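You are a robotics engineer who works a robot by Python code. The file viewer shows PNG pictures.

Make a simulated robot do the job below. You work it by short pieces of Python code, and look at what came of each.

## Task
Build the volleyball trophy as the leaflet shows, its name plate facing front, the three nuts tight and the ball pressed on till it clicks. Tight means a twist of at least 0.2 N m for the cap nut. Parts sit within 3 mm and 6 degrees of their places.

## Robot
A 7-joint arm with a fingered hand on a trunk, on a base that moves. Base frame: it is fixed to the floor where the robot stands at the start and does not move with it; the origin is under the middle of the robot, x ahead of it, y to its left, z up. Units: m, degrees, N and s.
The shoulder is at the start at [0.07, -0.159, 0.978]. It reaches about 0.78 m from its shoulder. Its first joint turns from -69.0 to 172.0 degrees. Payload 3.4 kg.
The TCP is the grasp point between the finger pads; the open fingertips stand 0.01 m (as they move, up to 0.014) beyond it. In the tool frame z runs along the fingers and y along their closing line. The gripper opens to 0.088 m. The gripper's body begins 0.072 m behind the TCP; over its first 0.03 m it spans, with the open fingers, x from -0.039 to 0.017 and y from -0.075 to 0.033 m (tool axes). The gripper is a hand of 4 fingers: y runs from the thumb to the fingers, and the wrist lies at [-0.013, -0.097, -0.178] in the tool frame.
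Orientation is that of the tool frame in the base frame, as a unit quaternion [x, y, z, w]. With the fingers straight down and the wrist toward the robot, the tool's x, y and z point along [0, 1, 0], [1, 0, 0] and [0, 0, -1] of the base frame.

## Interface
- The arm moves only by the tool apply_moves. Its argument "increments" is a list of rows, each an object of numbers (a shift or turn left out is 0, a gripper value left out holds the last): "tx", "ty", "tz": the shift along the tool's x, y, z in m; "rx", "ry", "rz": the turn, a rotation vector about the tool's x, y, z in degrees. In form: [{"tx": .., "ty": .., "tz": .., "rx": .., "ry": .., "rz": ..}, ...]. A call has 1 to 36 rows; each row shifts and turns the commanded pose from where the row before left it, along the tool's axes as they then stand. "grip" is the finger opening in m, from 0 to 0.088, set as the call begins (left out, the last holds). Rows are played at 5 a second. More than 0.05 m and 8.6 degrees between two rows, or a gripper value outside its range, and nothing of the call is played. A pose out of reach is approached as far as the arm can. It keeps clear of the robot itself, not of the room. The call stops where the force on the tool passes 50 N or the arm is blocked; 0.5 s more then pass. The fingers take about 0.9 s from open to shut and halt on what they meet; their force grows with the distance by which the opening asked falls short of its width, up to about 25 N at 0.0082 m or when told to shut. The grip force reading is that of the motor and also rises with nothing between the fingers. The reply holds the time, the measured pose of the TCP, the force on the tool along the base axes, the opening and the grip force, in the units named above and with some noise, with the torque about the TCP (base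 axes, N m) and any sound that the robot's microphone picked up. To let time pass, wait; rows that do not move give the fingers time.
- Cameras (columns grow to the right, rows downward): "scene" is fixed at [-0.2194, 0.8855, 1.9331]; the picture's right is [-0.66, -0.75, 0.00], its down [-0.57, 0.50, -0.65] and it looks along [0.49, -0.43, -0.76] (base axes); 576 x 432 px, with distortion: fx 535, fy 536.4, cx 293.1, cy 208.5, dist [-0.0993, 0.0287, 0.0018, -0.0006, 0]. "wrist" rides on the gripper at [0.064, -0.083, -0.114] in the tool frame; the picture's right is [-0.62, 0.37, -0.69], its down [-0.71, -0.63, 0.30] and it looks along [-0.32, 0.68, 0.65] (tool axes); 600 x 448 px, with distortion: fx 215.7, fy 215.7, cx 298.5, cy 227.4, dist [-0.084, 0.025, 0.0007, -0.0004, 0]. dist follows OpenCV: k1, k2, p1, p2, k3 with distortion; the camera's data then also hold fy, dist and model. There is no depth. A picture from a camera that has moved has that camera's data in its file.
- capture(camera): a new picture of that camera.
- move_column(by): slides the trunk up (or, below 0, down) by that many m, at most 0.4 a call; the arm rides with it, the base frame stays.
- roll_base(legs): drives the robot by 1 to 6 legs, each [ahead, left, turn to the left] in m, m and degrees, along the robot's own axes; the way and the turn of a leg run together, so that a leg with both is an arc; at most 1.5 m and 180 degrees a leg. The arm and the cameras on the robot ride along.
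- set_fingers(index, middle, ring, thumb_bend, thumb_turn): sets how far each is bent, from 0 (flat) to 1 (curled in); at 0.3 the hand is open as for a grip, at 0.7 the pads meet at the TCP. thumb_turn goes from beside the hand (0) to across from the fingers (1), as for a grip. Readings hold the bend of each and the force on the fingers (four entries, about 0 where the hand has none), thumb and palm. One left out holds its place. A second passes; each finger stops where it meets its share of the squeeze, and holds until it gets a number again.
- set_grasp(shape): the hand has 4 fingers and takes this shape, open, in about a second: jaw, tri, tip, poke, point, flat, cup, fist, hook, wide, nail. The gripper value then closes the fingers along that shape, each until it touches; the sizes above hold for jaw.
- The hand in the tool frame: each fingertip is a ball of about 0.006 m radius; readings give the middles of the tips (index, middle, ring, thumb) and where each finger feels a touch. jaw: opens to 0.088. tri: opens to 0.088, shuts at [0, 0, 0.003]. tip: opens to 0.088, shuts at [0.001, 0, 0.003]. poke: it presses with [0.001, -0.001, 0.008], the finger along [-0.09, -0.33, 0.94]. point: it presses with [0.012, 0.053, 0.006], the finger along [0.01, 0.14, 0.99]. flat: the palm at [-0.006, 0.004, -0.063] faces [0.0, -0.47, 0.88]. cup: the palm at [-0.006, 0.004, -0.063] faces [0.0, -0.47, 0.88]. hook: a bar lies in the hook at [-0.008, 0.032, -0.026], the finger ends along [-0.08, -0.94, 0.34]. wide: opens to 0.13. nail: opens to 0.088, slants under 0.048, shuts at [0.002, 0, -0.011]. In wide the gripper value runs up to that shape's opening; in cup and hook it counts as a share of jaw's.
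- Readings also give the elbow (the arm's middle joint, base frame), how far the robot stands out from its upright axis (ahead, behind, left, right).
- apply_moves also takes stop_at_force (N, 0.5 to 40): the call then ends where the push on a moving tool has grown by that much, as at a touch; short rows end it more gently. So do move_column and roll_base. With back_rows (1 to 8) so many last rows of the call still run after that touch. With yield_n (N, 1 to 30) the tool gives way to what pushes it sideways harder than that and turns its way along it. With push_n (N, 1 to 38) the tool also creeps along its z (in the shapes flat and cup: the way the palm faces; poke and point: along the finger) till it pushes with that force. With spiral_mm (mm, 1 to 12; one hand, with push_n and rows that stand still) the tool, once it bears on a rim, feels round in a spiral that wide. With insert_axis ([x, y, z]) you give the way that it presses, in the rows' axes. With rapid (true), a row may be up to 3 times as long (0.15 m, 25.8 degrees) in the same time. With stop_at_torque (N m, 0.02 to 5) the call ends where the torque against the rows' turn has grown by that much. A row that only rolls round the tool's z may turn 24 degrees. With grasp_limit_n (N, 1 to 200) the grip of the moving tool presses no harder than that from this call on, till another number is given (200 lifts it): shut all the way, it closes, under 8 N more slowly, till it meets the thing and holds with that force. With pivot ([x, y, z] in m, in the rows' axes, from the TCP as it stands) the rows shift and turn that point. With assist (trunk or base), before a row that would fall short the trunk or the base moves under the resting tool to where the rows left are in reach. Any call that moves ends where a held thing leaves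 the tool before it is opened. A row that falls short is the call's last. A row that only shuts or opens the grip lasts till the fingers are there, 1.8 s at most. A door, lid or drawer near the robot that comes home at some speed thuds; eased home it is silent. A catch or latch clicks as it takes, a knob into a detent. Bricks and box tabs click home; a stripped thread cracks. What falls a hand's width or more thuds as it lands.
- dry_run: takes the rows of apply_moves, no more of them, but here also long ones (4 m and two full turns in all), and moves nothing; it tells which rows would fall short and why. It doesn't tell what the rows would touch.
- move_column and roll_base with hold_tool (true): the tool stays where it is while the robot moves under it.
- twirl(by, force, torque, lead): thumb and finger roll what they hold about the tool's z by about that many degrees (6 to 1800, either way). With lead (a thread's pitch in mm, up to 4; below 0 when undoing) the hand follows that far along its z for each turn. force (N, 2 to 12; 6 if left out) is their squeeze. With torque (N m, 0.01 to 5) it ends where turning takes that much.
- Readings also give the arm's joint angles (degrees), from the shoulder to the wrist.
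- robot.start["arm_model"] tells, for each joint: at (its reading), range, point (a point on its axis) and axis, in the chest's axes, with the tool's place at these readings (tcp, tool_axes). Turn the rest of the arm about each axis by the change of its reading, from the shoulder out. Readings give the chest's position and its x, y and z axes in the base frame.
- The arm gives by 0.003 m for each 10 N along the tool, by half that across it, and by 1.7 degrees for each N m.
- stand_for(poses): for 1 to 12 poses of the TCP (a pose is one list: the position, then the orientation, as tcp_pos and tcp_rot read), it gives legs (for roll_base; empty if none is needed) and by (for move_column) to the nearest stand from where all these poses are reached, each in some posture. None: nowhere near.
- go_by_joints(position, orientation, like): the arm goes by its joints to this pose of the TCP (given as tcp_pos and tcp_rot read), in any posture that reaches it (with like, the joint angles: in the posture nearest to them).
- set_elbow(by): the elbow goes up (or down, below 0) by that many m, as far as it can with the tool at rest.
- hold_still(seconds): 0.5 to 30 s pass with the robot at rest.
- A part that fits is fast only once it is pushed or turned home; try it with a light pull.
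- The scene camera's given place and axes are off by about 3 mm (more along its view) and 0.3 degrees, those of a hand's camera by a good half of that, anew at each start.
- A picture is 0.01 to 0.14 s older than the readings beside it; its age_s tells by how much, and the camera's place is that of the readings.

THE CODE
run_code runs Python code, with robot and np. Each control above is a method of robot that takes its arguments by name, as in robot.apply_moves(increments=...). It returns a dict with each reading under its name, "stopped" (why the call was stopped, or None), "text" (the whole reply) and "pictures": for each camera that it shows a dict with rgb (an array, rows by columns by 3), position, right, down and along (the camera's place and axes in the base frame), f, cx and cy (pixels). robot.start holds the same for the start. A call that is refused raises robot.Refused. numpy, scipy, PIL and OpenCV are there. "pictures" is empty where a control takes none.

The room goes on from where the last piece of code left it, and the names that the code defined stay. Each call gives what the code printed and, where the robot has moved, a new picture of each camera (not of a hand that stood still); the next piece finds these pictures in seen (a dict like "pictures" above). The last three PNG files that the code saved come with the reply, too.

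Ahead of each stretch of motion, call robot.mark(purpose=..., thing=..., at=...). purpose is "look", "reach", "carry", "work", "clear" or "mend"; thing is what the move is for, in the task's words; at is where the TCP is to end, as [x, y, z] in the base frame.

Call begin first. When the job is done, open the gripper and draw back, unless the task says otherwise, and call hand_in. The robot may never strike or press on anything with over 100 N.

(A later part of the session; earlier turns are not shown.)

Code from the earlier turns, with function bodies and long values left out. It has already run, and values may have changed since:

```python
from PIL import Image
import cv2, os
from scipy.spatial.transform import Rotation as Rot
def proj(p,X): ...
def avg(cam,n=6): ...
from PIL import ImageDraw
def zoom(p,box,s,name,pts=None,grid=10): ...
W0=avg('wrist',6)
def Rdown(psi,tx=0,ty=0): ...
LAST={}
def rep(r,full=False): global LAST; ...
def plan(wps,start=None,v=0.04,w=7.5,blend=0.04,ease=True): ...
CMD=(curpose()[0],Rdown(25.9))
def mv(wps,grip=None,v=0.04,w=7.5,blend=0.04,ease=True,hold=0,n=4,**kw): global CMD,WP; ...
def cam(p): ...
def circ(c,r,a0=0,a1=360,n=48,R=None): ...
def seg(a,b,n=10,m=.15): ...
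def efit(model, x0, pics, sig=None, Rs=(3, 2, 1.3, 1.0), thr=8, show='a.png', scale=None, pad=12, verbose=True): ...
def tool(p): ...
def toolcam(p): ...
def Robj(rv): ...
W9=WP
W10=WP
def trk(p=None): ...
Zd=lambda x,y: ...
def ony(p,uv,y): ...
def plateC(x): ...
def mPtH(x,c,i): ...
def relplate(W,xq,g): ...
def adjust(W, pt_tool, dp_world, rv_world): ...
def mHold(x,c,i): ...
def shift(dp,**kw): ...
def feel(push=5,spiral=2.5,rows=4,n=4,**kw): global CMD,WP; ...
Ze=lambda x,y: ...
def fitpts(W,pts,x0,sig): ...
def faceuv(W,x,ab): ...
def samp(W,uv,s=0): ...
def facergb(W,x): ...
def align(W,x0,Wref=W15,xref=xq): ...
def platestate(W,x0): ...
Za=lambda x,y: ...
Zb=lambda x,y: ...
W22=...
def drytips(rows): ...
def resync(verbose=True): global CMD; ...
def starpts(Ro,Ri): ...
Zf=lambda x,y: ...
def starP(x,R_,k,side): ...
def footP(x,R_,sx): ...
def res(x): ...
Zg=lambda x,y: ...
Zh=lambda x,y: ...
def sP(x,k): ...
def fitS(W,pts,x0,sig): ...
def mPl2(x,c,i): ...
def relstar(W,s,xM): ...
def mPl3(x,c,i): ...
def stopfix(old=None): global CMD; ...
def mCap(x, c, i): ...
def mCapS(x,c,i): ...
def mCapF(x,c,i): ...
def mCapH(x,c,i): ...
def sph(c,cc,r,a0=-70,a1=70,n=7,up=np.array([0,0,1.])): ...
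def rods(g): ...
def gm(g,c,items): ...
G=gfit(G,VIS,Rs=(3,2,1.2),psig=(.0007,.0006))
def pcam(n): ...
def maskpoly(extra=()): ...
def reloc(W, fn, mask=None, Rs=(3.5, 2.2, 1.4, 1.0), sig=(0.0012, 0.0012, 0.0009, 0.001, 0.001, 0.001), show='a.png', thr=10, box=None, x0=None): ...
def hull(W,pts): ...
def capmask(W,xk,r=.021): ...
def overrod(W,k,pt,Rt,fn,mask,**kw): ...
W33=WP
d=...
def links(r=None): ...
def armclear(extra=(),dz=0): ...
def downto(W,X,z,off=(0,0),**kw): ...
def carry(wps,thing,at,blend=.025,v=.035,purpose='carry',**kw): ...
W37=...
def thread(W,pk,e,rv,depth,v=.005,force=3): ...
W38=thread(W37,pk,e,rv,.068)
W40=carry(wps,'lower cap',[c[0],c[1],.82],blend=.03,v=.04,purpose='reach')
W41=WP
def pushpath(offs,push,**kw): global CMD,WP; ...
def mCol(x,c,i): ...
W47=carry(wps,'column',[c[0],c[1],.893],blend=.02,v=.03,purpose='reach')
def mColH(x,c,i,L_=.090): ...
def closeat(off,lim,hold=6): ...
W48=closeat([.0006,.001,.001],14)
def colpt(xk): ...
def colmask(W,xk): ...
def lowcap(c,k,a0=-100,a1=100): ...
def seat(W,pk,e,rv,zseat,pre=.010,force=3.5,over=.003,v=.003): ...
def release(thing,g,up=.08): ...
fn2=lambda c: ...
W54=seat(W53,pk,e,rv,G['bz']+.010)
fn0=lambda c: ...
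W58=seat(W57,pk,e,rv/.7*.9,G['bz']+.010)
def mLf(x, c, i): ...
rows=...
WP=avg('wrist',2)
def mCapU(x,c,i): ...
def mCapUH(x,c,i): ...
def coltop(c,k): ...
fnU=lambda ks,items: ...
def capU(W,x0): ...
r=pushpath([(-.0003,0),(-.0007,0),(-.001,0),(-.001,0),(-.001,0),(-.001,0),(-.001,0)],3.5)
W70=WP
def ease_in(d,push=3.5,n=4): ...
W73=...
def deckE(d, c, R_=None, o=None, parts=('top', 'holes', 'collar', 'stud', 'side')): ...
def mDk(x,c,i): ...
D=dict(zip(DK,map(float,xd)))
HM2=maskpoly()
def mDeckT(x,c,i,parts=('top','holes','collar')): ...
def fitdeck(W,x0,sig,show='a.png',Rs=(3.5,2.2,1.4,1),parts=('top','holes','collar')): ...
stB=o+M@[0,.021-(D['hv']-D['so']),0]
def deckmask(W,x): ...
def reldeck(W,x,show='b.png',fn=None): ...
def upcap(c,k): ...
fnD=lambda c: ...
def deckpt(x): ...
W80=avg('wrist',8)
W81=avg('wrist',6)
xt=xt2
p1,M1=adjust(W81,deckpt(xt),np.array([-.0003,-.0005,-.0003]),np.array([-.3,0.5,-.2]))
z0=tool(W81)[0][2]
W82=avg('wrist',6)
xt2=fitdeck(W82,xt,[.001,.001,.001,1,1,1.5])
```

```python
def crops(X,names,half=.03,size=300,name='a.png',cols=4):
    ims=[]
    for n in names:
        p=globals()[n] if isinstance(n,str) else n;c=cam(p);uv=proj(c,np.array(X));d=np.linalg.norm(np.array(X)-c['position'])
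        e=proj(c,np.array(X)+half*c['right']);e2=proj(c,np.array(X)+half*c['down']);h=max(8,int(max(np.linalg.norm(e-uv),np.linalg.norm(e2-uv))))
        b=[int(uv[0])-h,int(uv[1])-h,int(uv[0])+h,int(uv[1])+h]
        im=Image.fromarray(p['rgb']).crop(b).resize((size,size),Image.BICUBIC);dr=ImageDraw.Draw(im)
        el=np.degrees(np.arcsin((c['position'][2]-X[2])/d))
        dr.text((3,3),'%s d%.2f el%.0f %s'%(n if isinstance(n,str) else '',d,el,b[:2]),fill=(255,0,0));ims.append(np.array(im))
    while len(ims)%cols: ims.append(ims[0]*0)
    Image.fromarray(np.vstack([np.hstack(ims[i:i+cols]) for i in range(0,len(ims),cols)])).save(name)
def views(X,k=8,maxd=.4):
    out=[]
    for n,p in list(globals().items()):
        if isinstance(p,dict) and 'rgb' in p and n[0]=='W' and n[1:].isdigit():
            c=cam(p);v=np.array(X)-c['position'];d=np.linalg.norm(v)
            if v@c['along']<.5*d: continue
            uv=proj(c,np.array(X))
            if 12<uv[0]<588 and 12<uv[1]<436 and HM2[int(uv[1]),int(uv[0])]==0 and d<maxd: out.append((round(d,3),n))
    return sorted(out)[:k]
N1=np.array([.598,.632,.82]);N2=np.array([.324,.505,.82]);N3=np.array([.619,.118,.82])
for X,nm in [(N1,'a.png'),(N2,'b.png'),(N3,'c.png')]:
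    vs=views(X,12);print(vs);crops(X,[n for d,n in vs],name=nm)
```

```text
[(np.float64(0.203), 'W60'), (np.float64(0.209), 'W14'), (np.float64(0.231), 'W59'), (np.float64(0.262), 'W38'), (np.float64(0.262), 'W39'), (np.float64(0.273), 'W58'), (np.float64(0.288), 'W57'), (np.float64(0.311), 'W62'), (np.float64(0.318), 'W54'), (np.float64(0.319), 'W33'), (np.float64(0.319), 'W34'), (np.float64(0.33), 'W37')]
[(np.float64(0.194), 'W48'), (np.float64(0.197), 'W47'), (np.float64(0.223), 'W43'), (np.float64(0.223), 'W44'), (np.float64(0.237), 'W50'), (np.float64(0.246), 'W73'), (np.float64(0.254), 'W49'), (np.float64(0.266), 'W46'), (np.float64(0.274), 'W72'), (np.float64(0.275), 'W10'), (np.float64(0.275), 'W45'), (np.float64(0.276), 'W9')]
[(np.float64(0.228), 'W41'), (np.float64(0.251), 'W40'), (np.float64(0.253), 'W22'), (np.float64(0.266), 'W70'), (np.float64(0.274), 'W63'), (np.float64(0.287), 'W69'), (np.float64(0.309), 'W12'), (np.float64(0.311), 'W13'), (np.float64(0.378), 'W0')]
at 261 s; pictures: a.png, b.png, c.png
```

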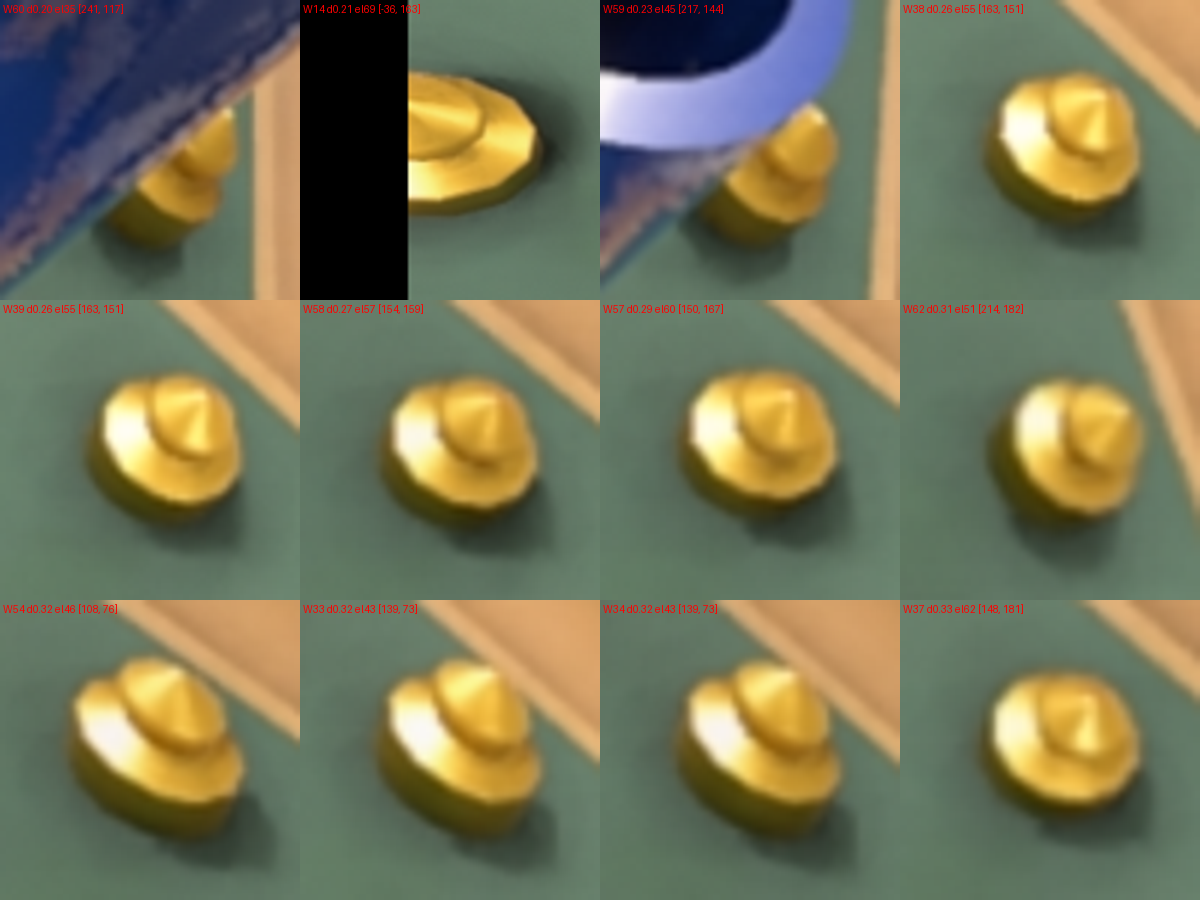

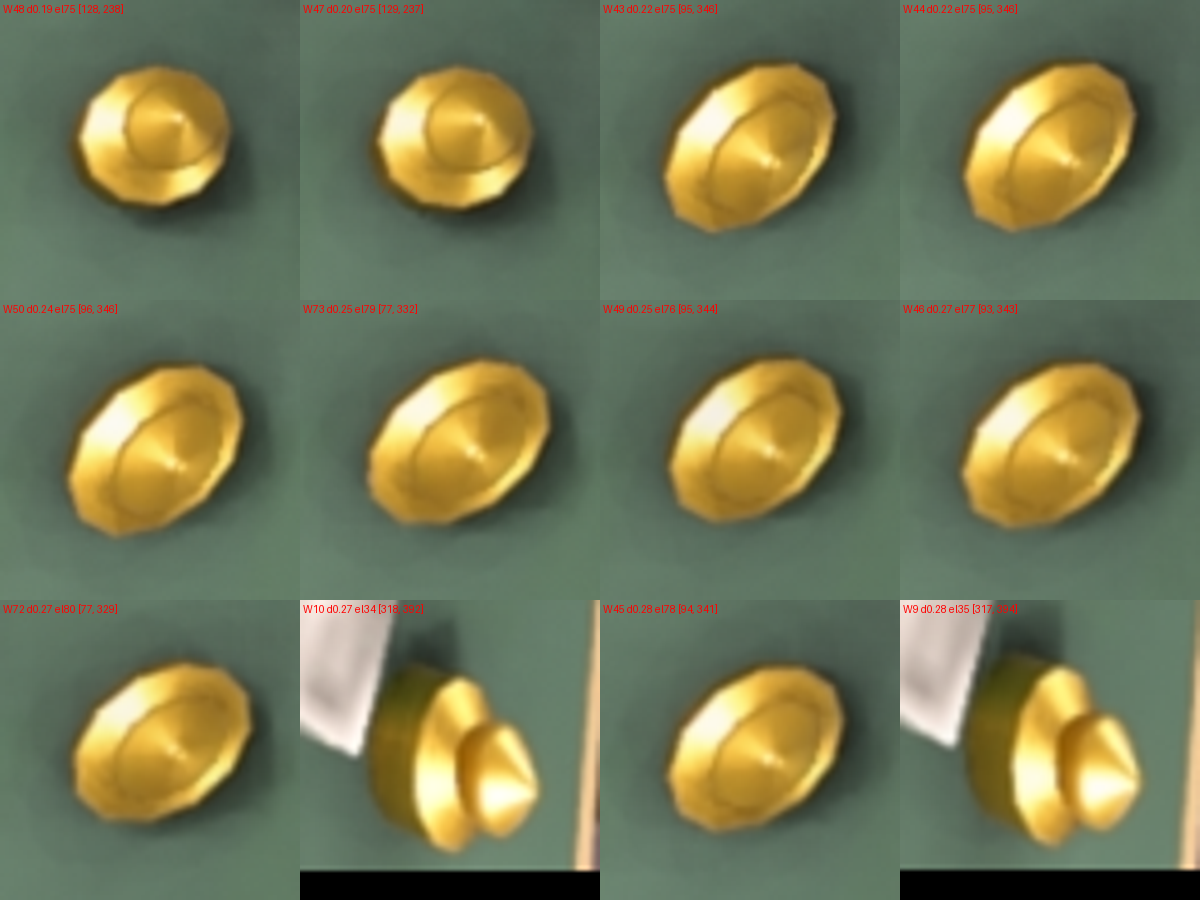

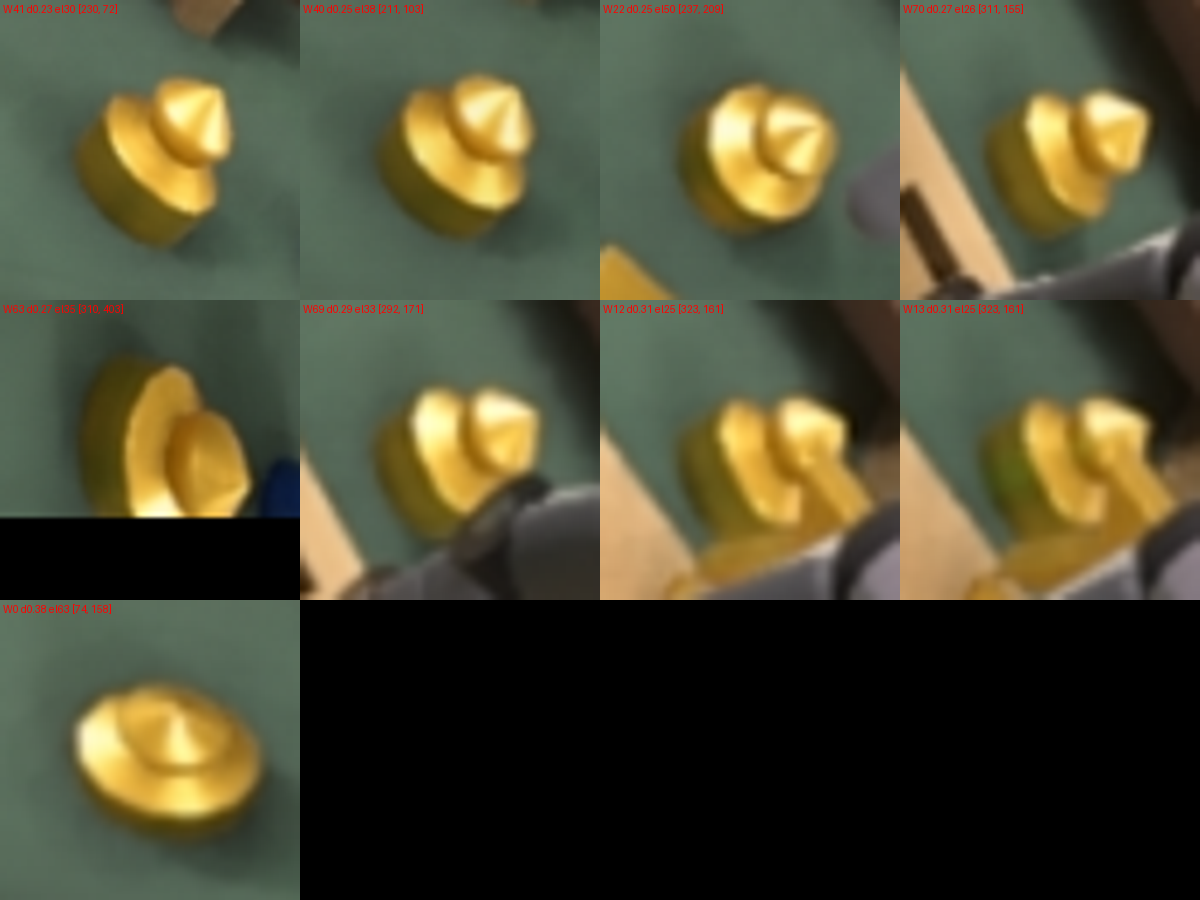

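```python
def nutE(c,o,r,h,rb,zb,R_=None,parts=('bot','top','bulb','sil')):
    R_=np.eye(3) if R_ is None else R_;z=R_[:,2];o=np.array(o,float);dd=R_.T@(c['position']-o);f=np.degrees(np.arctan2(dd[1],dd[0]));el=np.degrees(np.arctan2(dd[2],np.hypot(*dd[:2])))
    E=[]
    if 'bot' in parts: E+=[circ(o,r,f-80,f+80,n=14,R=R_)]
    if 'top' in parts: E+=[circ(o+z*h,r,f-110,f+110,n=20,R=R_)]
    if 'bulb' in parts: E+=[circ(o+z*zb,rb,f-120,f+120,n=14,R=R_)]
    if 'sil' in parts:
        b=np.degrees(np.arccos(r/np.hypot(*dd[:2])))
        for sg in(1,-1):
            u=R_@[r*np.cos(np.radians(f+sg*b)),r*np.sin(np.radians(f+sg*b)),0];E+=[seg(o+u,o+u+z*h,3,.25)]
    return np.vstack(E)
x=efit(lambda x,c,i:nutE(c,[x[0],x[1],.81],*x[2:6]),[.619,.118,.0148,.013,.009,.027],[W41,W40,W22,W70],[.003,.003,.001,.002,.001,.003],Rs=(2.5,1.5,1,.8),show='a.png',pad=5)
x1=efit(lambda x,c,i:nutE(c,[x[0],x[1],.81],*x[2:6]),np.r_[.598,.632,x[2:]],[W38,W58,W54,W33],[.003,.003,.001,.002,.001,.003],Rs=(2.5,1.5,1,.8),show='b.png',pad=5)
x2=efit(lambda x,c,i:nutE(c,[x[0],x[1],.81],*x[2:6]),np.r_[.324,.505,x[2:]],[W48,W10,W9,W82],[.003,.003,.001,.002,.001,.003],Rs=(2.5,1.5,1,.8),show='c.png',pad=5)
```

```text
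fit [0.62   0.117  0.013  0.0115 0.0081 0.0222] 
  sd [0.0002 0.0001 0.0001 0.0003 0.0002 0.0003] n 168 med 0.2
fit [0.6011 0.6332 0.0129 0.0118 0.0089 0.02  ] 
  sd [0.0003 0.0002 0.0001 0.0004 0.0002 0.0006] n 167 med 0.22
fit [0.3258 0.5059 0.0136 0.0121 0.0079 0.0223] 
  sd [0.0002 0.0001 0.0001 0.0003 0.0002 0.0003] n 116 med 0.21
at 261 s; pictures: a.png, b.png, c.png
```

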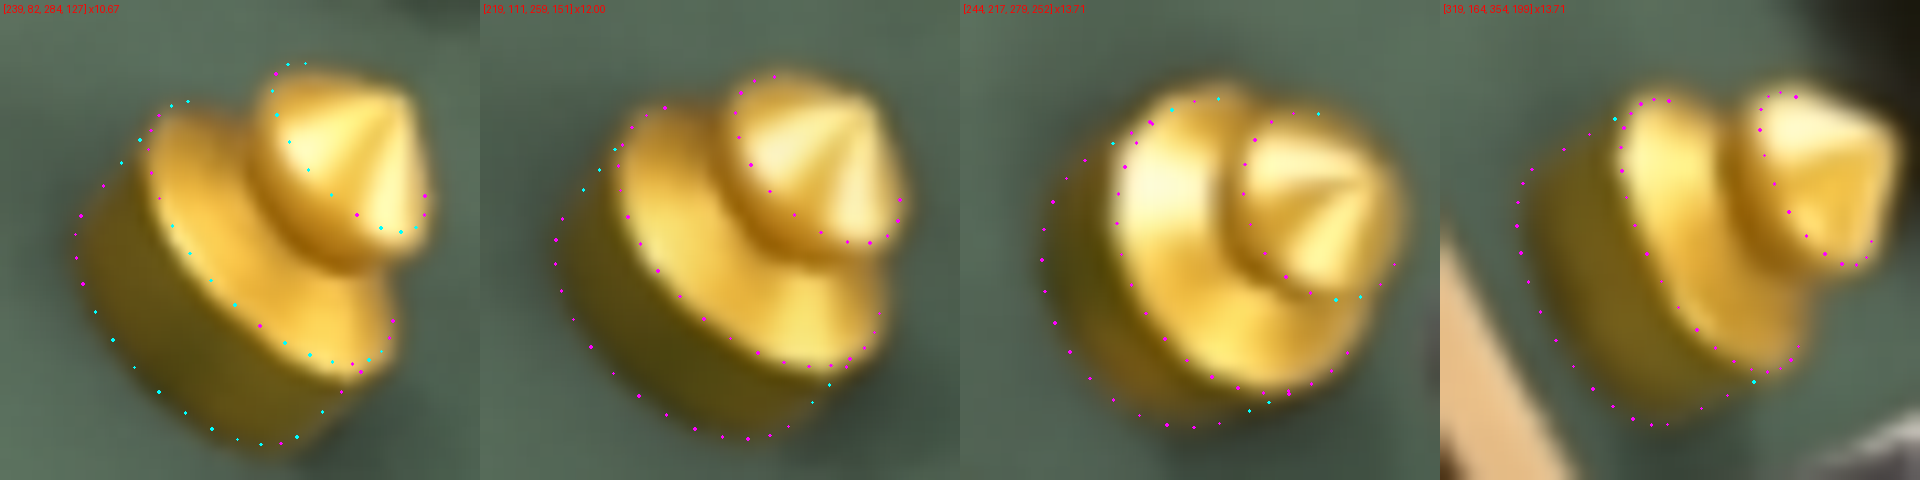

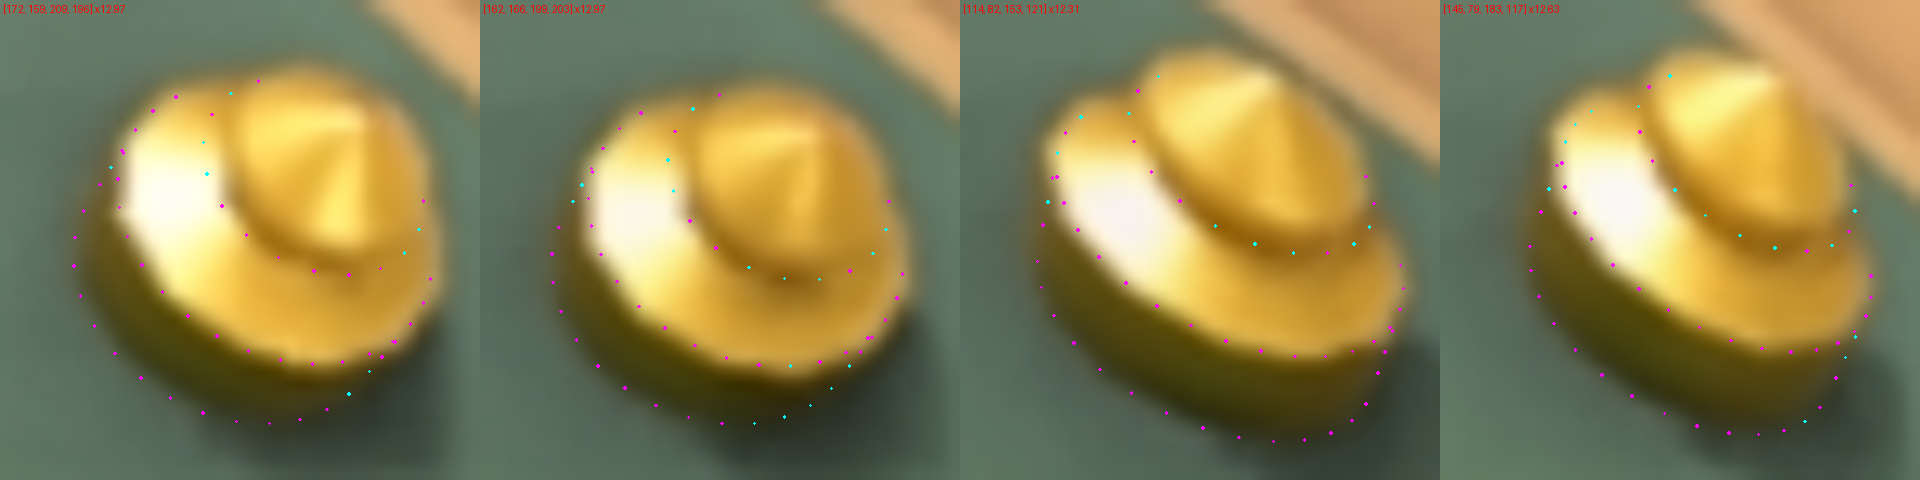

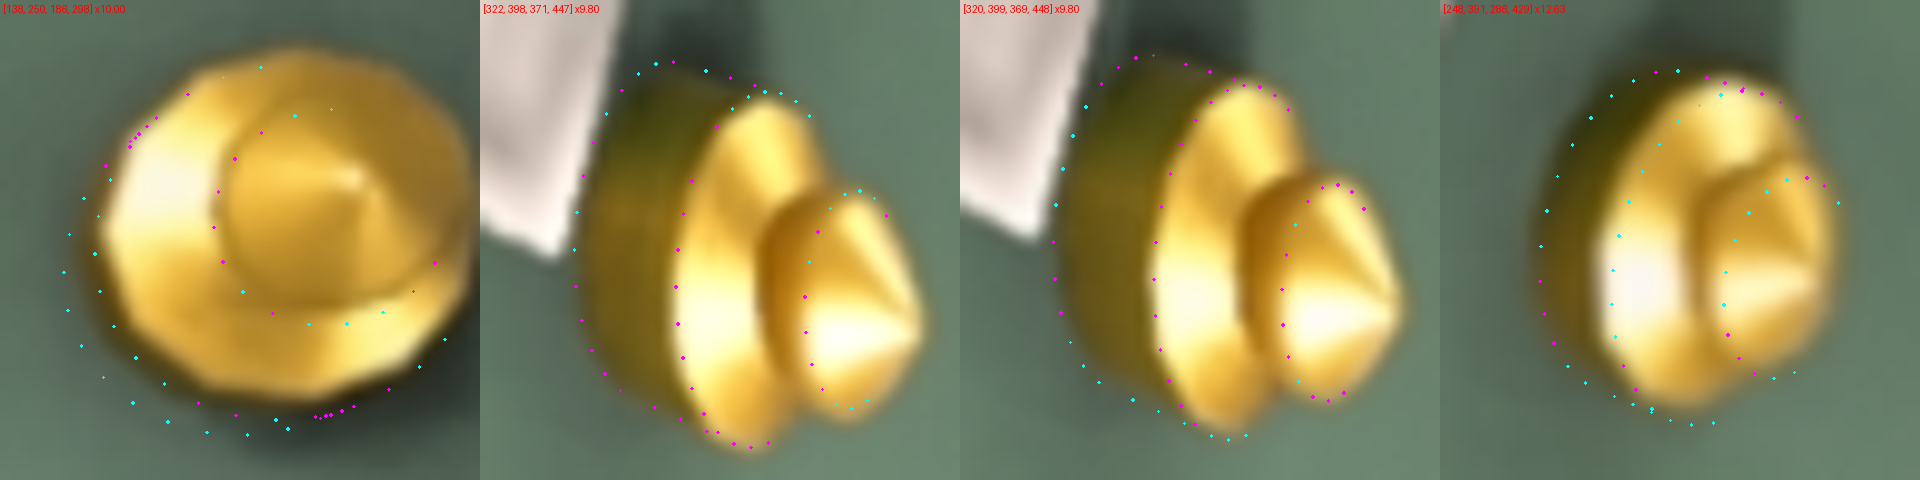

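```python
print(LAST['fingertips'],LAST.get('bend'));print(G);print(D)
print([ (k) for k in LAST.keys()])
# top view rectified from several pictures
def topview(p,x0,x1,y0,y1,z,s=2500,name=None):
    c=cam(p);xs=np.arange(x1,x0,-1/s);ys=np.arange(y1,y0,-1/s);X,Y=np.meshgrid(xs,ys,indexing='ij')
    uv=proj(c,np.c_[X.ravel(),Y.ravel(),np.full(X.size,z)]).reshape(*X.shape,2).astype(np.float32)
    im=Image.fromarray(cv2.remap(p['rgb'],uv[...,0],uv[...,1],cv2.INTER_CUBIC));d=ImageDraw.Draw(im)
    for x in np.arange(np.ceil(x0*50)/50,x1,.02): d.line([0,(x1-x)*s,10,(x1-x)*s],fill='red');d.text((12,(x1-x)*s-5),'%.2f'%x,fill='red')
    for y in np.arange(np.ceil(y0*50)/50,y1,.02): d.line([(y1-y)*s,0,(y1-y)*s,10],fill='red');d.text(((y1-y)*s-10,12),'%.2f'%y,fill='red')
    if name: im.save(name)
    return np.array(im)
import cv2
Image.fromarray(np.hstack([topview(W38,.5,.7,.53,.73,.81),topview(W37,.5,.7,.53,.73,.81)])).save('a.png')
Image.fromarray(np.hstack([topview(W0,.52,.72,.0,.22,.81),topview(W22,.52,.72,.0,.22,.81)])).save('b.png')
Image.fromarray(np.hstack([topview(W47,.22,.5,.44,.7,.81,2000),topview(W73,.22,.5,.44,.7,.81,2000)])).save('c.png')
```

```text
[[0.0069, 0.0137, 0.004], [-0.0081, 0.0151, 0.0031], [-0.0205, -0.0036, -0.055], [0.0, -0.0168, 0.002]] [0.63, 0.62, 1.0, 0.59, 1.0]
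{'bx': 0.49655515871666694, 'by': 0.48048571774884374, 'bz': 0.8420010339221942, 'byaw': 13.735760522066306, 'bL': 0.21006323584971004, 'bW': 0.15423815018450135, 'so': 0.013143304869915075, 'sL': 0.020494376052511726, 'sW': 0.014419391679683558, 'ho': 0.0641657010989241, 'hL': 0.09370378333853555, 'hW': 0.014168217369714088, 'hh': 0.007864031294168121, 'tL': 0.08081802329705316, 'tW': 0.004350374113712861, 'rr': 0.002919690364906454, 'capz': 0.8260175329485838, 'capr': 0.02007546280014254, 'stepr': 0.012971516964778872, 'colz': 0.900226762291972, 'colr': 0.016928547871372403, 'coli': 0.013153686774160409, 'cf1x': 0.6458357235152289, 'cf1y': 0.5410248732229347, 'cf2x': 0.6362710805724618, 'cf2y': 0.29048184880257366, 'cf3x': 0.4998508051830406, 'cf3y': 0.03723704072587413, 'cs1x': 0.6841852593246289, 'cs1y': 0.40408823823264534, 'cs2x': 0.5704271948077299, 'cs2y': 0.6883503642215512, 'cs3x': 0.47296811528043875, 'cs3y': 0.0987424809418561, 'c1x': 0.3494842861471629, 'c1y': 0.45268065937070434, 'c2x': 0.4623403183268162, 'c2y': 0.1704260696497868, 'c3x': 0.6924731246211436, 'c3y': 0.34171300731632354, 'r0u': 0.07198989804366143, 'r0v': 0.021, 'r1u': -0.07200982879217403, 'r1v': 0.021, 'r2u': 0.0, 'r2v': -0.04871319373930555, 'tipz': 0.1341473203899837}
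{'x': 0.7352306625066698, 'y': 0.1727857667314732, 'z': 0.834999371211177, 'yaw': 110.77886455240936, 'L': 0.18966343594597473, 'W': 0.1169932924337655, 'T': 0.011312352030239215, 'hv': 0.03315923417135298, 'so': 0.01316675039558861, 'cr': 0.014186320703935273, 'ch': 0.01301935006839621, 'sh': 0.07712500844446953}
['stopped', 'text', 'time', 'tcp_pos', 'tcp_rot', 'contact_force', 'ft_torque', 'gripper_width', 'finger_force', 'shape', 'bend', 'finger forces', 'fingertips', 'touch', 'joint angles', 'elbow', "joints allow a turn about the tool's z of", 'trunk travel left (down, up)', 'robot x, y, heading', 'stands out', 'chest position', 'chest axes', 'stopped in row 9', 'pictures']
at 261 s; pictures: a.png, b.png, c.png
```

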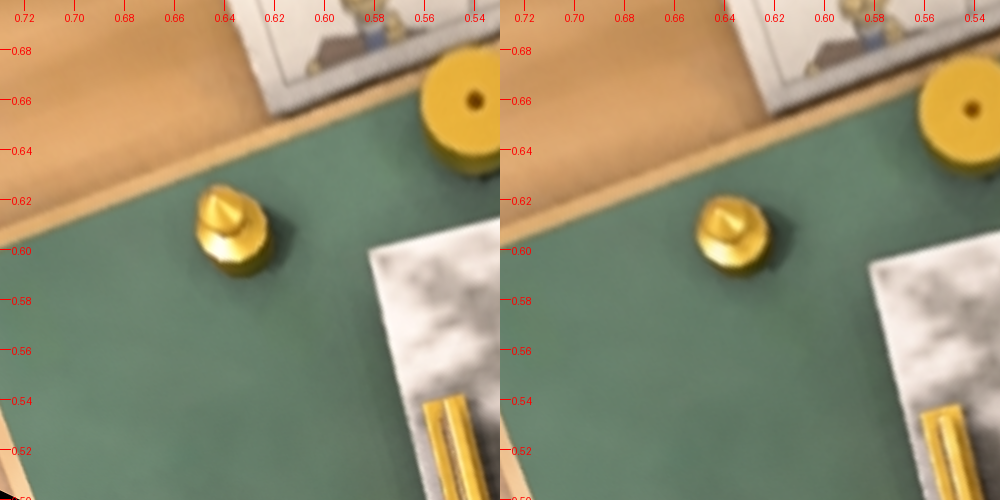

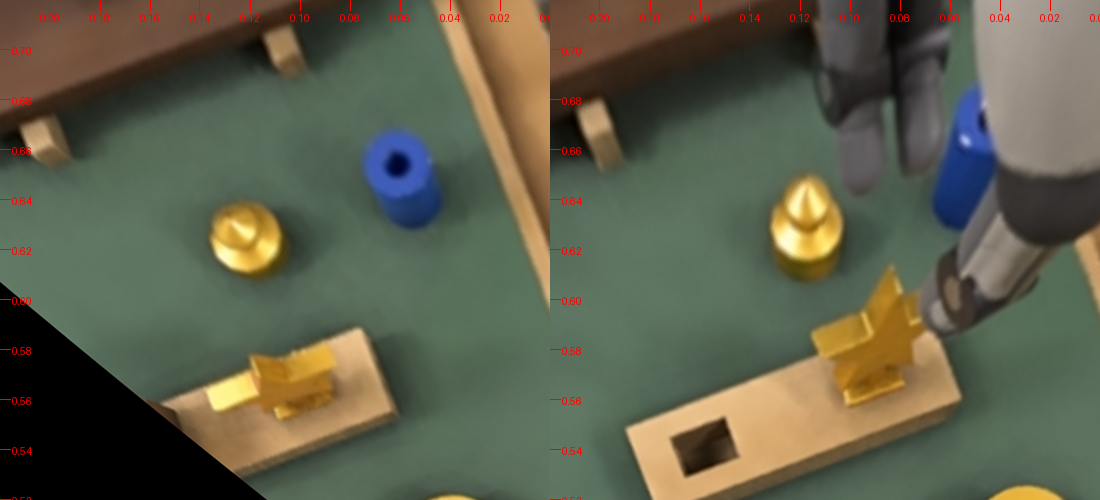

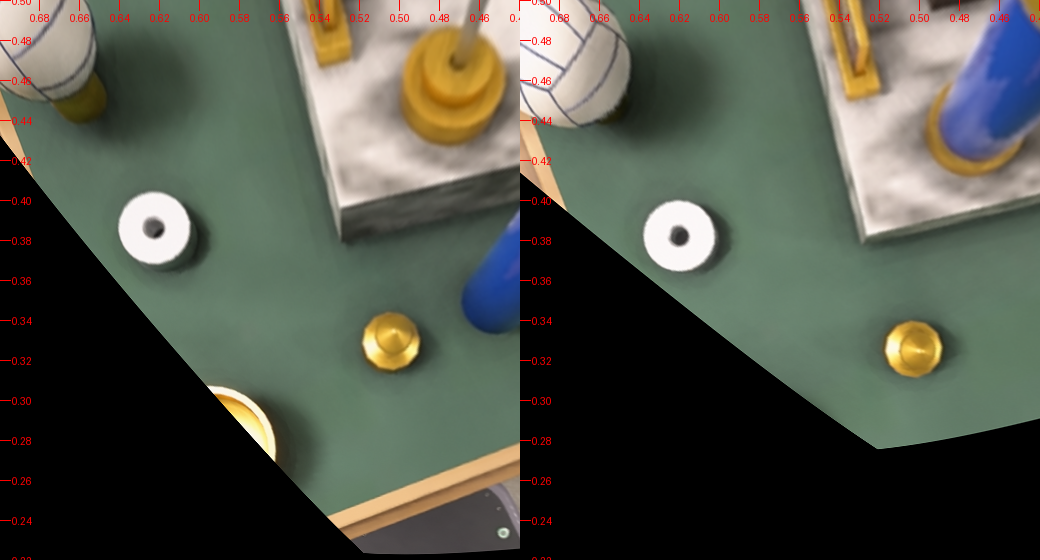

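```python
NU=dict(r=.013,h=.012,rb=.008,zb=.022)
N1=np.array([.601,.633,.81]);N2=np.array([.3255,.505,.81]);N3=np.array([.620,.117,.81])
p,M0=release('deck',.044)
W83=WP
Mn=Rdown(-50)
wps=[(p+[0,0,.085],M0),([.59,.622,1.045],Rdown(-55)),([N1[0],N1[1],.98],Mn),([N1[0],N1[1],.865],Mn)]
rows,_=plan(wps,blend=.02,v=.035);d=robot.dry_run(increments=rows);print(d['text'][:300]);assert 'every row' in d['text']
mv(wps[:1],v=.03,ease=False) if False else None
W84=carry(wps,'cap nut 1',[N1[0],N1[1],.821],blend=.02,v=.035,purpose='reach')
r=rep(robot.set_grasp(shape='tip'));print(r['fingertips']);W85=avg('wrist',6);WP=W85
x=efit(lambda x,c,i:nutE(c,x[:3],*x[3:7]),[N1[0],N1[1],.81,.013,.012,.008,.022],[W85],[.003,.003,.0006,.0005,.001,.001,.002],Rs=(3.5,2,1.2,.8),show='a.png',pad=15)
```

```text
t 262.2 p [0.4976 0.482  0.9753] psi -78.1 z [ 0.011 -0.043 -0.999] F [-0.3, -0.4, 0.7] T [0.0, 0.03, 0.01] w 0.0439 ff 0.1 q [128.  -0.  35.  80. -53. -92. 151.] STOP: None
   >> mean force: [0.07, -0.25, 0.02]
   >> joints allow a turn about the tool's z of: [60.0, -320.0]
  tips [[0.0087, 0.0264, 0.0025], [-0.007, 0.0274, 0.0034], [-0.0217, -0.0054, -0.0473], [0.0, -0.0287, 0.0024]] [0.1, 0.1, 0.0, 0.0, 0.0, 0.2]
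would fall short: row 8, 9 (row 8: the arm is stretched; short by 0.029 m and 4.0 degrees; no clear posture reaches the last pose from here; it does with the base 0.1 m ahead and 0.0 to the left; it does with the tool turned by [30.0, -3.0, 0.0] degrees about the base axes; with assist the robot loo
Traceback (most recent call last):
  File "code102", line 7, in <module>
    rows,_=plan(wps,blend=.02,v=.035);d=robot.dry_run(increments=rows);print(d['text'][:300]);assert 'every row' in d['text']
                                                                                                     ^^^^^^^^^^^^^^^^^^^^^^^^
AssertionError
at 262 s; pictures: scene, wrist
```

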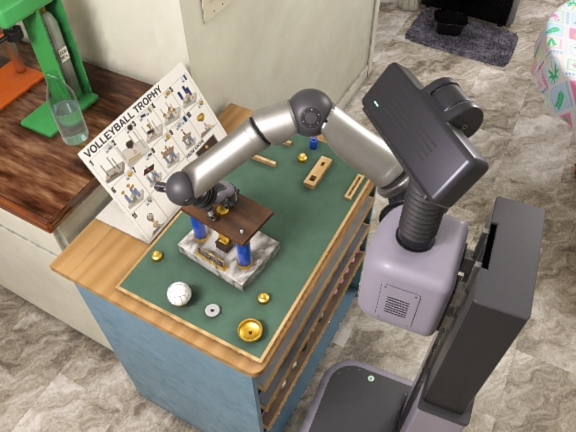

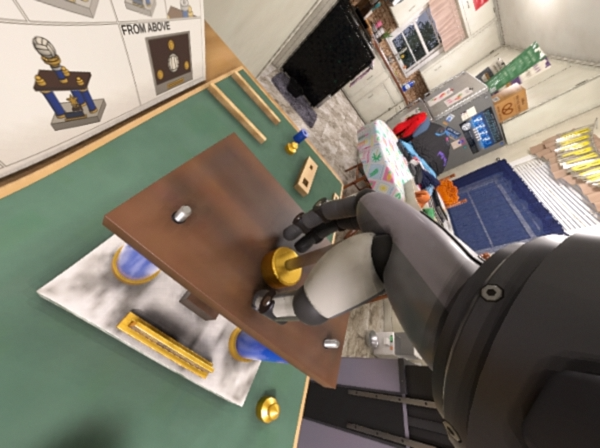

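```python
armclear(extra=[np.r_[stB[:2],1.041]])
print(robot.start['arm_model']);print(LAST['chest position'],LAST['chest axes'],LAST['trunk travel left (down, up)'],LAST['stands out'])
p,M0=CMD
for psi in (-35,-20,0,15):
    Mn=Rdown(psi)
    wps=[(p+[0,0,.085],M0),([.59,.622,1.045],Mn),([N1[0],N1[1],.98],Mn),([N1[0],N1[1],.82],Mn)]
    rows,_=plan(wps,blend=.02,v=.035);d=robot.dry_run(increments=rows);print(psi,d['text'][:700]);print()
```

```text
  elbow [0.3481 0.3452 1.2839] wrist [0.4615 0.5802 1.1493] axis to tips [0.209 0.202 0.231 0.15 ]
{'at': [159.54, -5.22, 9.09, 76.17, -6.71, -46.54, 13.9], 'range': [[-66.0, 170.0], [-23.0, 147.0], [-147.0, 147.0], [2.0, 144.0], [-164.0, 164.0], [-115.0, 115.0], [-172.0, 172.0]], 'point': [[0.0695, -0.0916, 0.0004], [0.0695, -0.1582, 0.0004], [0.0986, -0.1505, 0.0787], [0.193, -0.1281, 0.2512], [0.2877, -0.1103, 0.2679], [0.4818, -0.0757, 0.243], [0.5149, -0.0757, 0.1991]], 'axis': [[0.0, -1.0, 0.0006], [0.9371, -0.0002, -0.349], [0.3476, 0.0915, 0.9332], [-0.1794, 0.9833, -0.0296], [0.9767, 0.1744, -0.1248], [0.1919, -0.9706, 0.1453], [0.6023, -0.0004, -0.7983]], 'slides': [False, False, False, False, False, False, False], 'tcp': [0.5788, -0.0632, 0.0653], 'tool_axes': [[-0.0001, 1.0, -0.0006], [1.0, 0.0001, 0.0006], [0.0006, -0.0006, -1.0]]}
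[0.014, 0.3385, 1.1284] [[0.8988, 0.4383, -0.0008], [-0.4383, 0.8988, 0.0006], [0.001, -0.0002, 1.0]] [-0.751, 0.089] [0.607, 0.239, 0.253, 0.25]
-35 would fall short: row 11, 16 (row 11: joint 2 at its end (1 is at the shoulder); short by 0.034 m and 0.0 degrees; no clear posture reaches the last pose from here; it does with the base 0.1 m ahead and 0.0 to the left; it does with the tool turned by [25.0, -17.0, 0.0] degrees about the base axes; with assist the robot looks for a place from which the rows are in reach)
fingertips at the last pose, as now bent (base frame): [[0.627, 0.624, 0.816], [0.619, 0.611, 0.816], [0.584, 0.619, 0.866], [0.577, 0.649, 0.817]]

-20 every row is in reach
fingertips at the last pose, as now bent (base frame): [[0.628, 0.631, 0.816], [0.624, 0.617, 0.816], [0.588, 0.615, 0.866], [0.573, 0.643, 0.817]]

0 every row is in reach
fingertips at the last pose, as now bent (base frame): [[0.628, 0.641, 0.816], [0.629, 0.626, 0.816], [0.595, 0.612, 0.866], [0.572, 0.633, 0.817]]

15 every row is in reach
fingertips at the last pose, as now bent (base frame): [[0.625, 0.648, 0.816], [0.63, 0.633, 0.816], [0.601, 0.611, 0.866], [0.573, 0.625, 0.817]]
at 262 s; pictures: scene, wrist
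```

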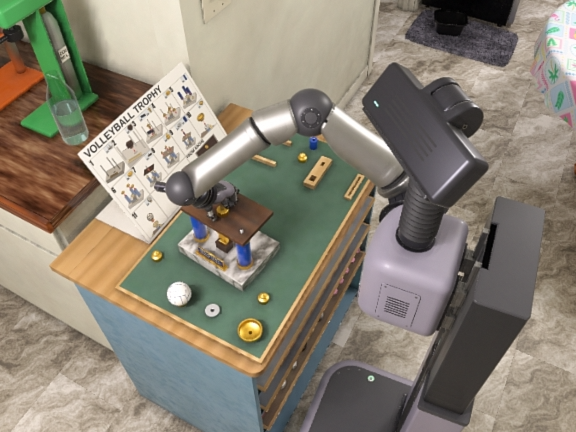

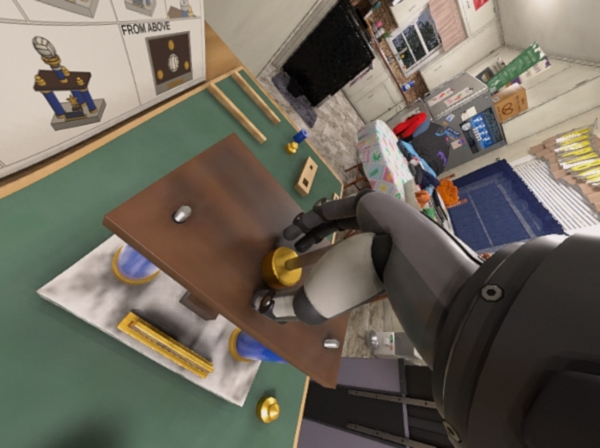

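```python
p,M0=CMD
for psi in (-28,-25,-22,-20):
    Mn=Rdown(psi)
    wps=[(p+[0,0,.088],M0),([.575,.60,1.05],Rdown(psi-12)),([N1[0]-.003,N1[1],.98],Mn),([N1[0]-.003,N1[1],.865],Mn)]
    rows,_=plan(wps+[([N1[0]+.002,N1[1]+.002,.818],Mn)],blend=.02,v=.035);d=robot.dry_run(increments=rows);print(psi,d['text'][:100])
    if 'every row' in d['text']: break
psi1=psi
W84=carry(wps,'cap nut 1',[N1[0],N1[1],.821],blend=.02,v=.035,purpose='reach');armclear(extra=[np.r_[stB[:2],1.041]])
r=rep(robot.set_grasp(shape='tip'));print(r['fingertips']);W85=avg('wrist',6);WP=W85
x=efit(lambda x,c,i:nutE(c,x[:3],*x[3:7]),[N1[0],N1[1],.81,.013,.012,.008,.022],[W85],[.003,.003,.0006,.0005,.001,.001,.002],Rs=(3.5,2,1.2,.8),show='a.png',pad=15)
```

```text
-28 would fall short: row 16 (row 16: the arm is stretched; short by 0.025 m and 0.0 degrees; the last p
-25 would fall short: row 16 (row 16: joint 2 at its end (1 is at the shoulder); short by 0.009 m and 0.
-22 every row is in reach
fingertips at the last pose, as now bent (base frame): [[0.631, 0.632, 0.814],
t 266.5 p [0.5971 0.6337 0.8636] psi -22.2 z [-0.008 -0.003 -1.   ] F [-0.2, -1.0, -0.1] T [0.0, 0.01, 0.02] w 0.044 ff 0.0 q [ 95. -16.  34.  32. -75. -68.  97.] STOP: None
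   >> joints allow a turn about the tool's z of: [0.0, -110.0]
  tracking err [-0.0018  0.0003 -0.0009] [-0.1513  0.4835 -0.3098]
   [[0.0087, 0.0264, 0.0025], [-0.007, 0.0274, 0.0034], [-0.0217, -0.0054, -0.0473], [0.0, -0.0287, 0.0024]] [0.0, 0.0, 0.0, 0.1, 0.0, 0.0]
  elbow [0.3476 0.427  1.1307] wrist [0.5041 0.6595 1.0431] axis to tips [0.155 0.125 0.176 0.104]
t 267.4 p [0.5979 0.6324 0.8647] psi -22.3 z [-0.006 -0.002 -1.   ] F [0.5, -0.3, 0.5] T [-0.01, 0.0, 0.03] w 0.0769 ff 0.0 q [ 95. -15.  34.  32. -75. -68.  97.] STOP: None
[[0.0004, 0.0485, 0.0018], [-0.0076, -0.0036, -0.0367], [-0.0217, -0.0054, -0.0473], [0.0001, -0.0503, 0.0011]]
fit [0.6007 0.6337 0.81   0.0132 0.0116 0.0078 0.0226] 
  sd [0.0003 0.0005 0.0006 0.0002 0.0006 0.0003 0.0007] n 51 med 0.14
at 269 s; pictures: scene, wrist, a.png
```

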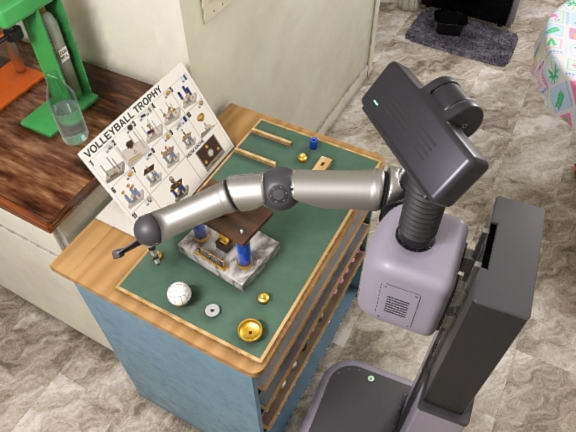

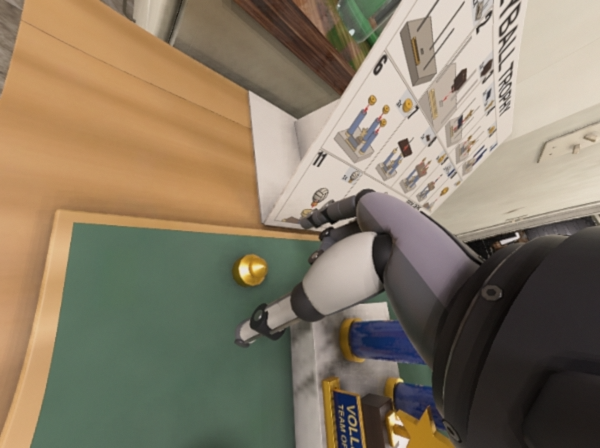

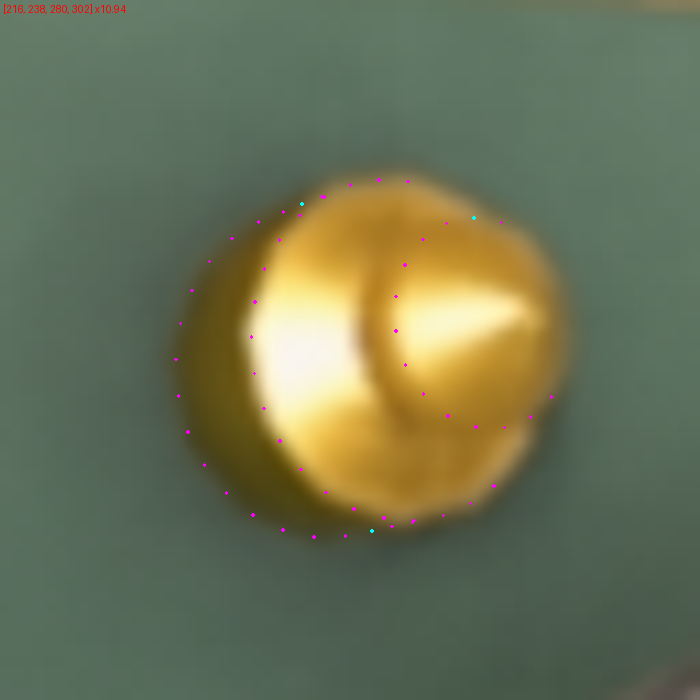

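```python
N1[:2]=x[:2]
downto(W85,N1,.8215,off=(.0003,-.0006),grip=.038,v=.009,stop_at_force=5);stopfix(CMD[1]);W86=WP;trk();print(LAST['fingertips'],LAST['finger forces']);armclear(extra=[np.r_[stB[:2],1.041],[.39,.516,.964]])
def nutT(x,c,parts=('bot','top','bulb','sil')): return nutE(c,x[:3],.0131,.0118,.008,.0223,Robj(x[3:6]),parts)
def rel(W,X,z=.81):
    tp,tM=tool(W);return tM.T@(np.array([X[0],X[1],z])-tp)
print(rel(W86,N1))
tc=toolcam(W86);x0=np.r_[rel(W86,N1),0,0,0]
uv=proj(tc,nutT(x0,tc)[:,:3]);zoom(W86,(230,210,330,310),9,'a.png',pts=uv)
```

```text
xy step [0.0039 0.0002]
t 273.8 p [0.6022 0.6322 0.8217] psi -22.2 z [-0.006 -0.002 -1.   ] F [-0.5, 0.6, -0.1] T [-0.02, 0.0, -0.03] w 0.038 ff 0.0 q [ 84. -20.  28.  17. -71. -66.  92.] STOP: None
   >> joints allow a turn about the tool's z of: [0.0, -70.0]
  tracking err [-0.0002 -0.0016 -0.0007] [-0.1916  0.4077 -0.2895]
[[0.0001, 0.0245, 0.0026], [-0.0072, -0.0025, -0.0393], [-0.0206, -0.0059, -0.046], [0.0, -0.026, 0.0018]] [0.1, 0.1, 0.1, 0.0, 0.1, 0.0]
  elbow [0.3311 0.4355 1.0757] wrist [0.5085 0.657  1.    ] axis to tips [0.135 0.083 0.155 0.1   0.082]
[ 0.0017 -0.0017  0.0108]
at 274 s; pictures: scene, wrist, a.png
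```

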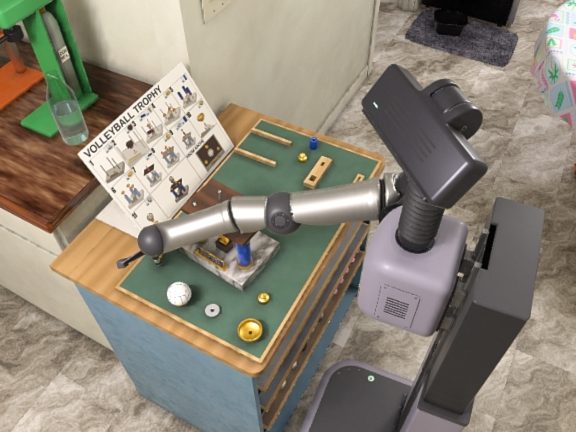

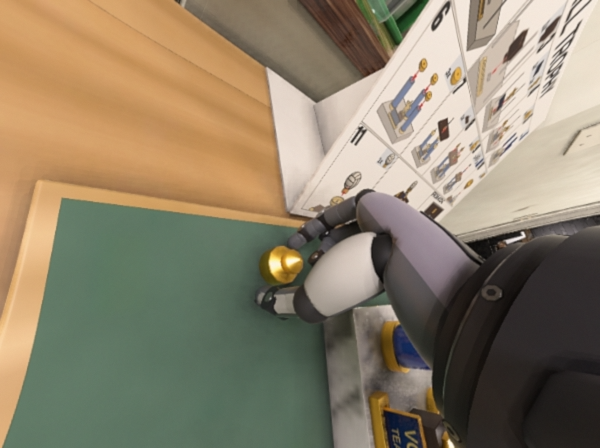

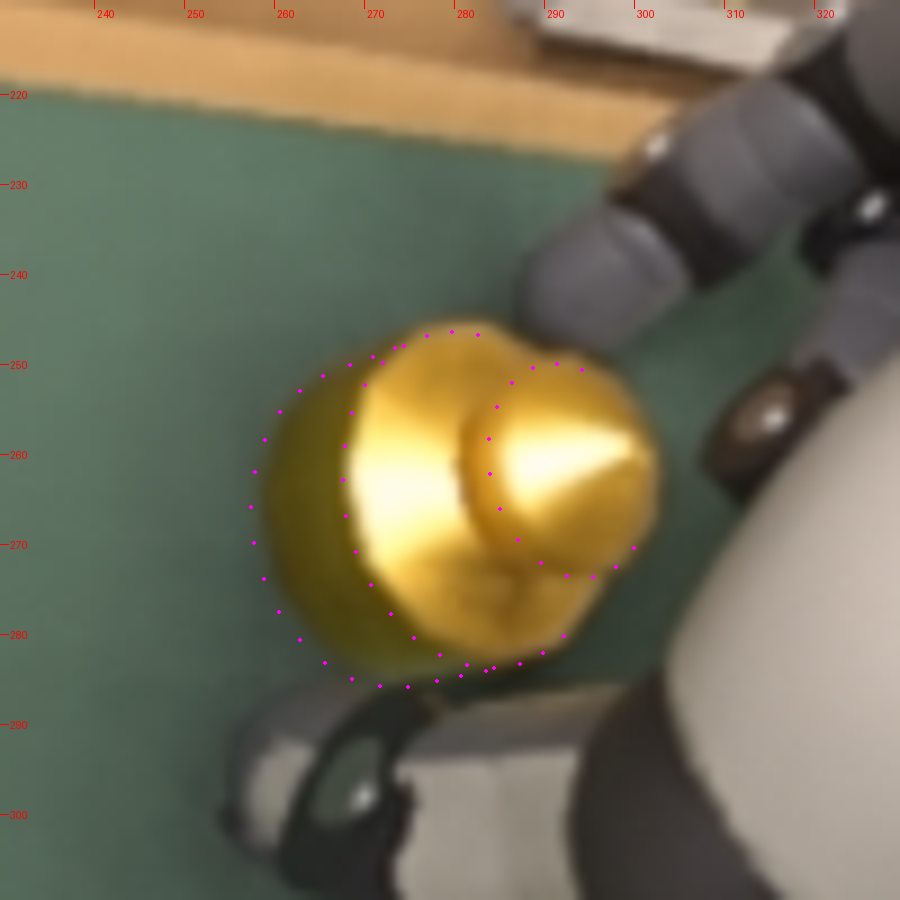

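```python
def fitnut(W,x0,sig,show='a.png',Rs=(2.5,1.6,1.1,.8),parts=('bot','top','bulb','sil'),mask=None):
    tc=toolcam(W);x0=np.array(x0,float);keep=np.ones(len(nutT(x0,tc,parts)),bool)
    if mask is not None:
        uv=proj(tc,nutT(x0,tc,parts)[:,:3]);keep=mask[uv[:,1].astype(int),uv[:,0].astype(int)]==0
    return efit(lambda x,c,i:nutT(x,c,parts)[keep],x0,[tc],sig,thr=7,show=show,Rs=Rs,pad=14)
tp,tM=tool(W86);rv0=np.degrees(Rot.from_matrix(tM.T@Rdown(-22.2)).as_rotvec());print(rv0)
xn=fitnut(W86,np.r_[.0012,-.001,.0112,rv0],[.002,.002,.0007,.2,.2,.01])
```

```text
[-0.3056  0.3309 -0.0895]
fit [ 0.0018 -0.0011  0.0098 -0.2873  0.3078 -0.0895] 
  sd [0.0005 0.0006 0.001  0.2068 0.2122 0.01  ] n 51 med 0.18
at 274 s; pictures: a.png
```

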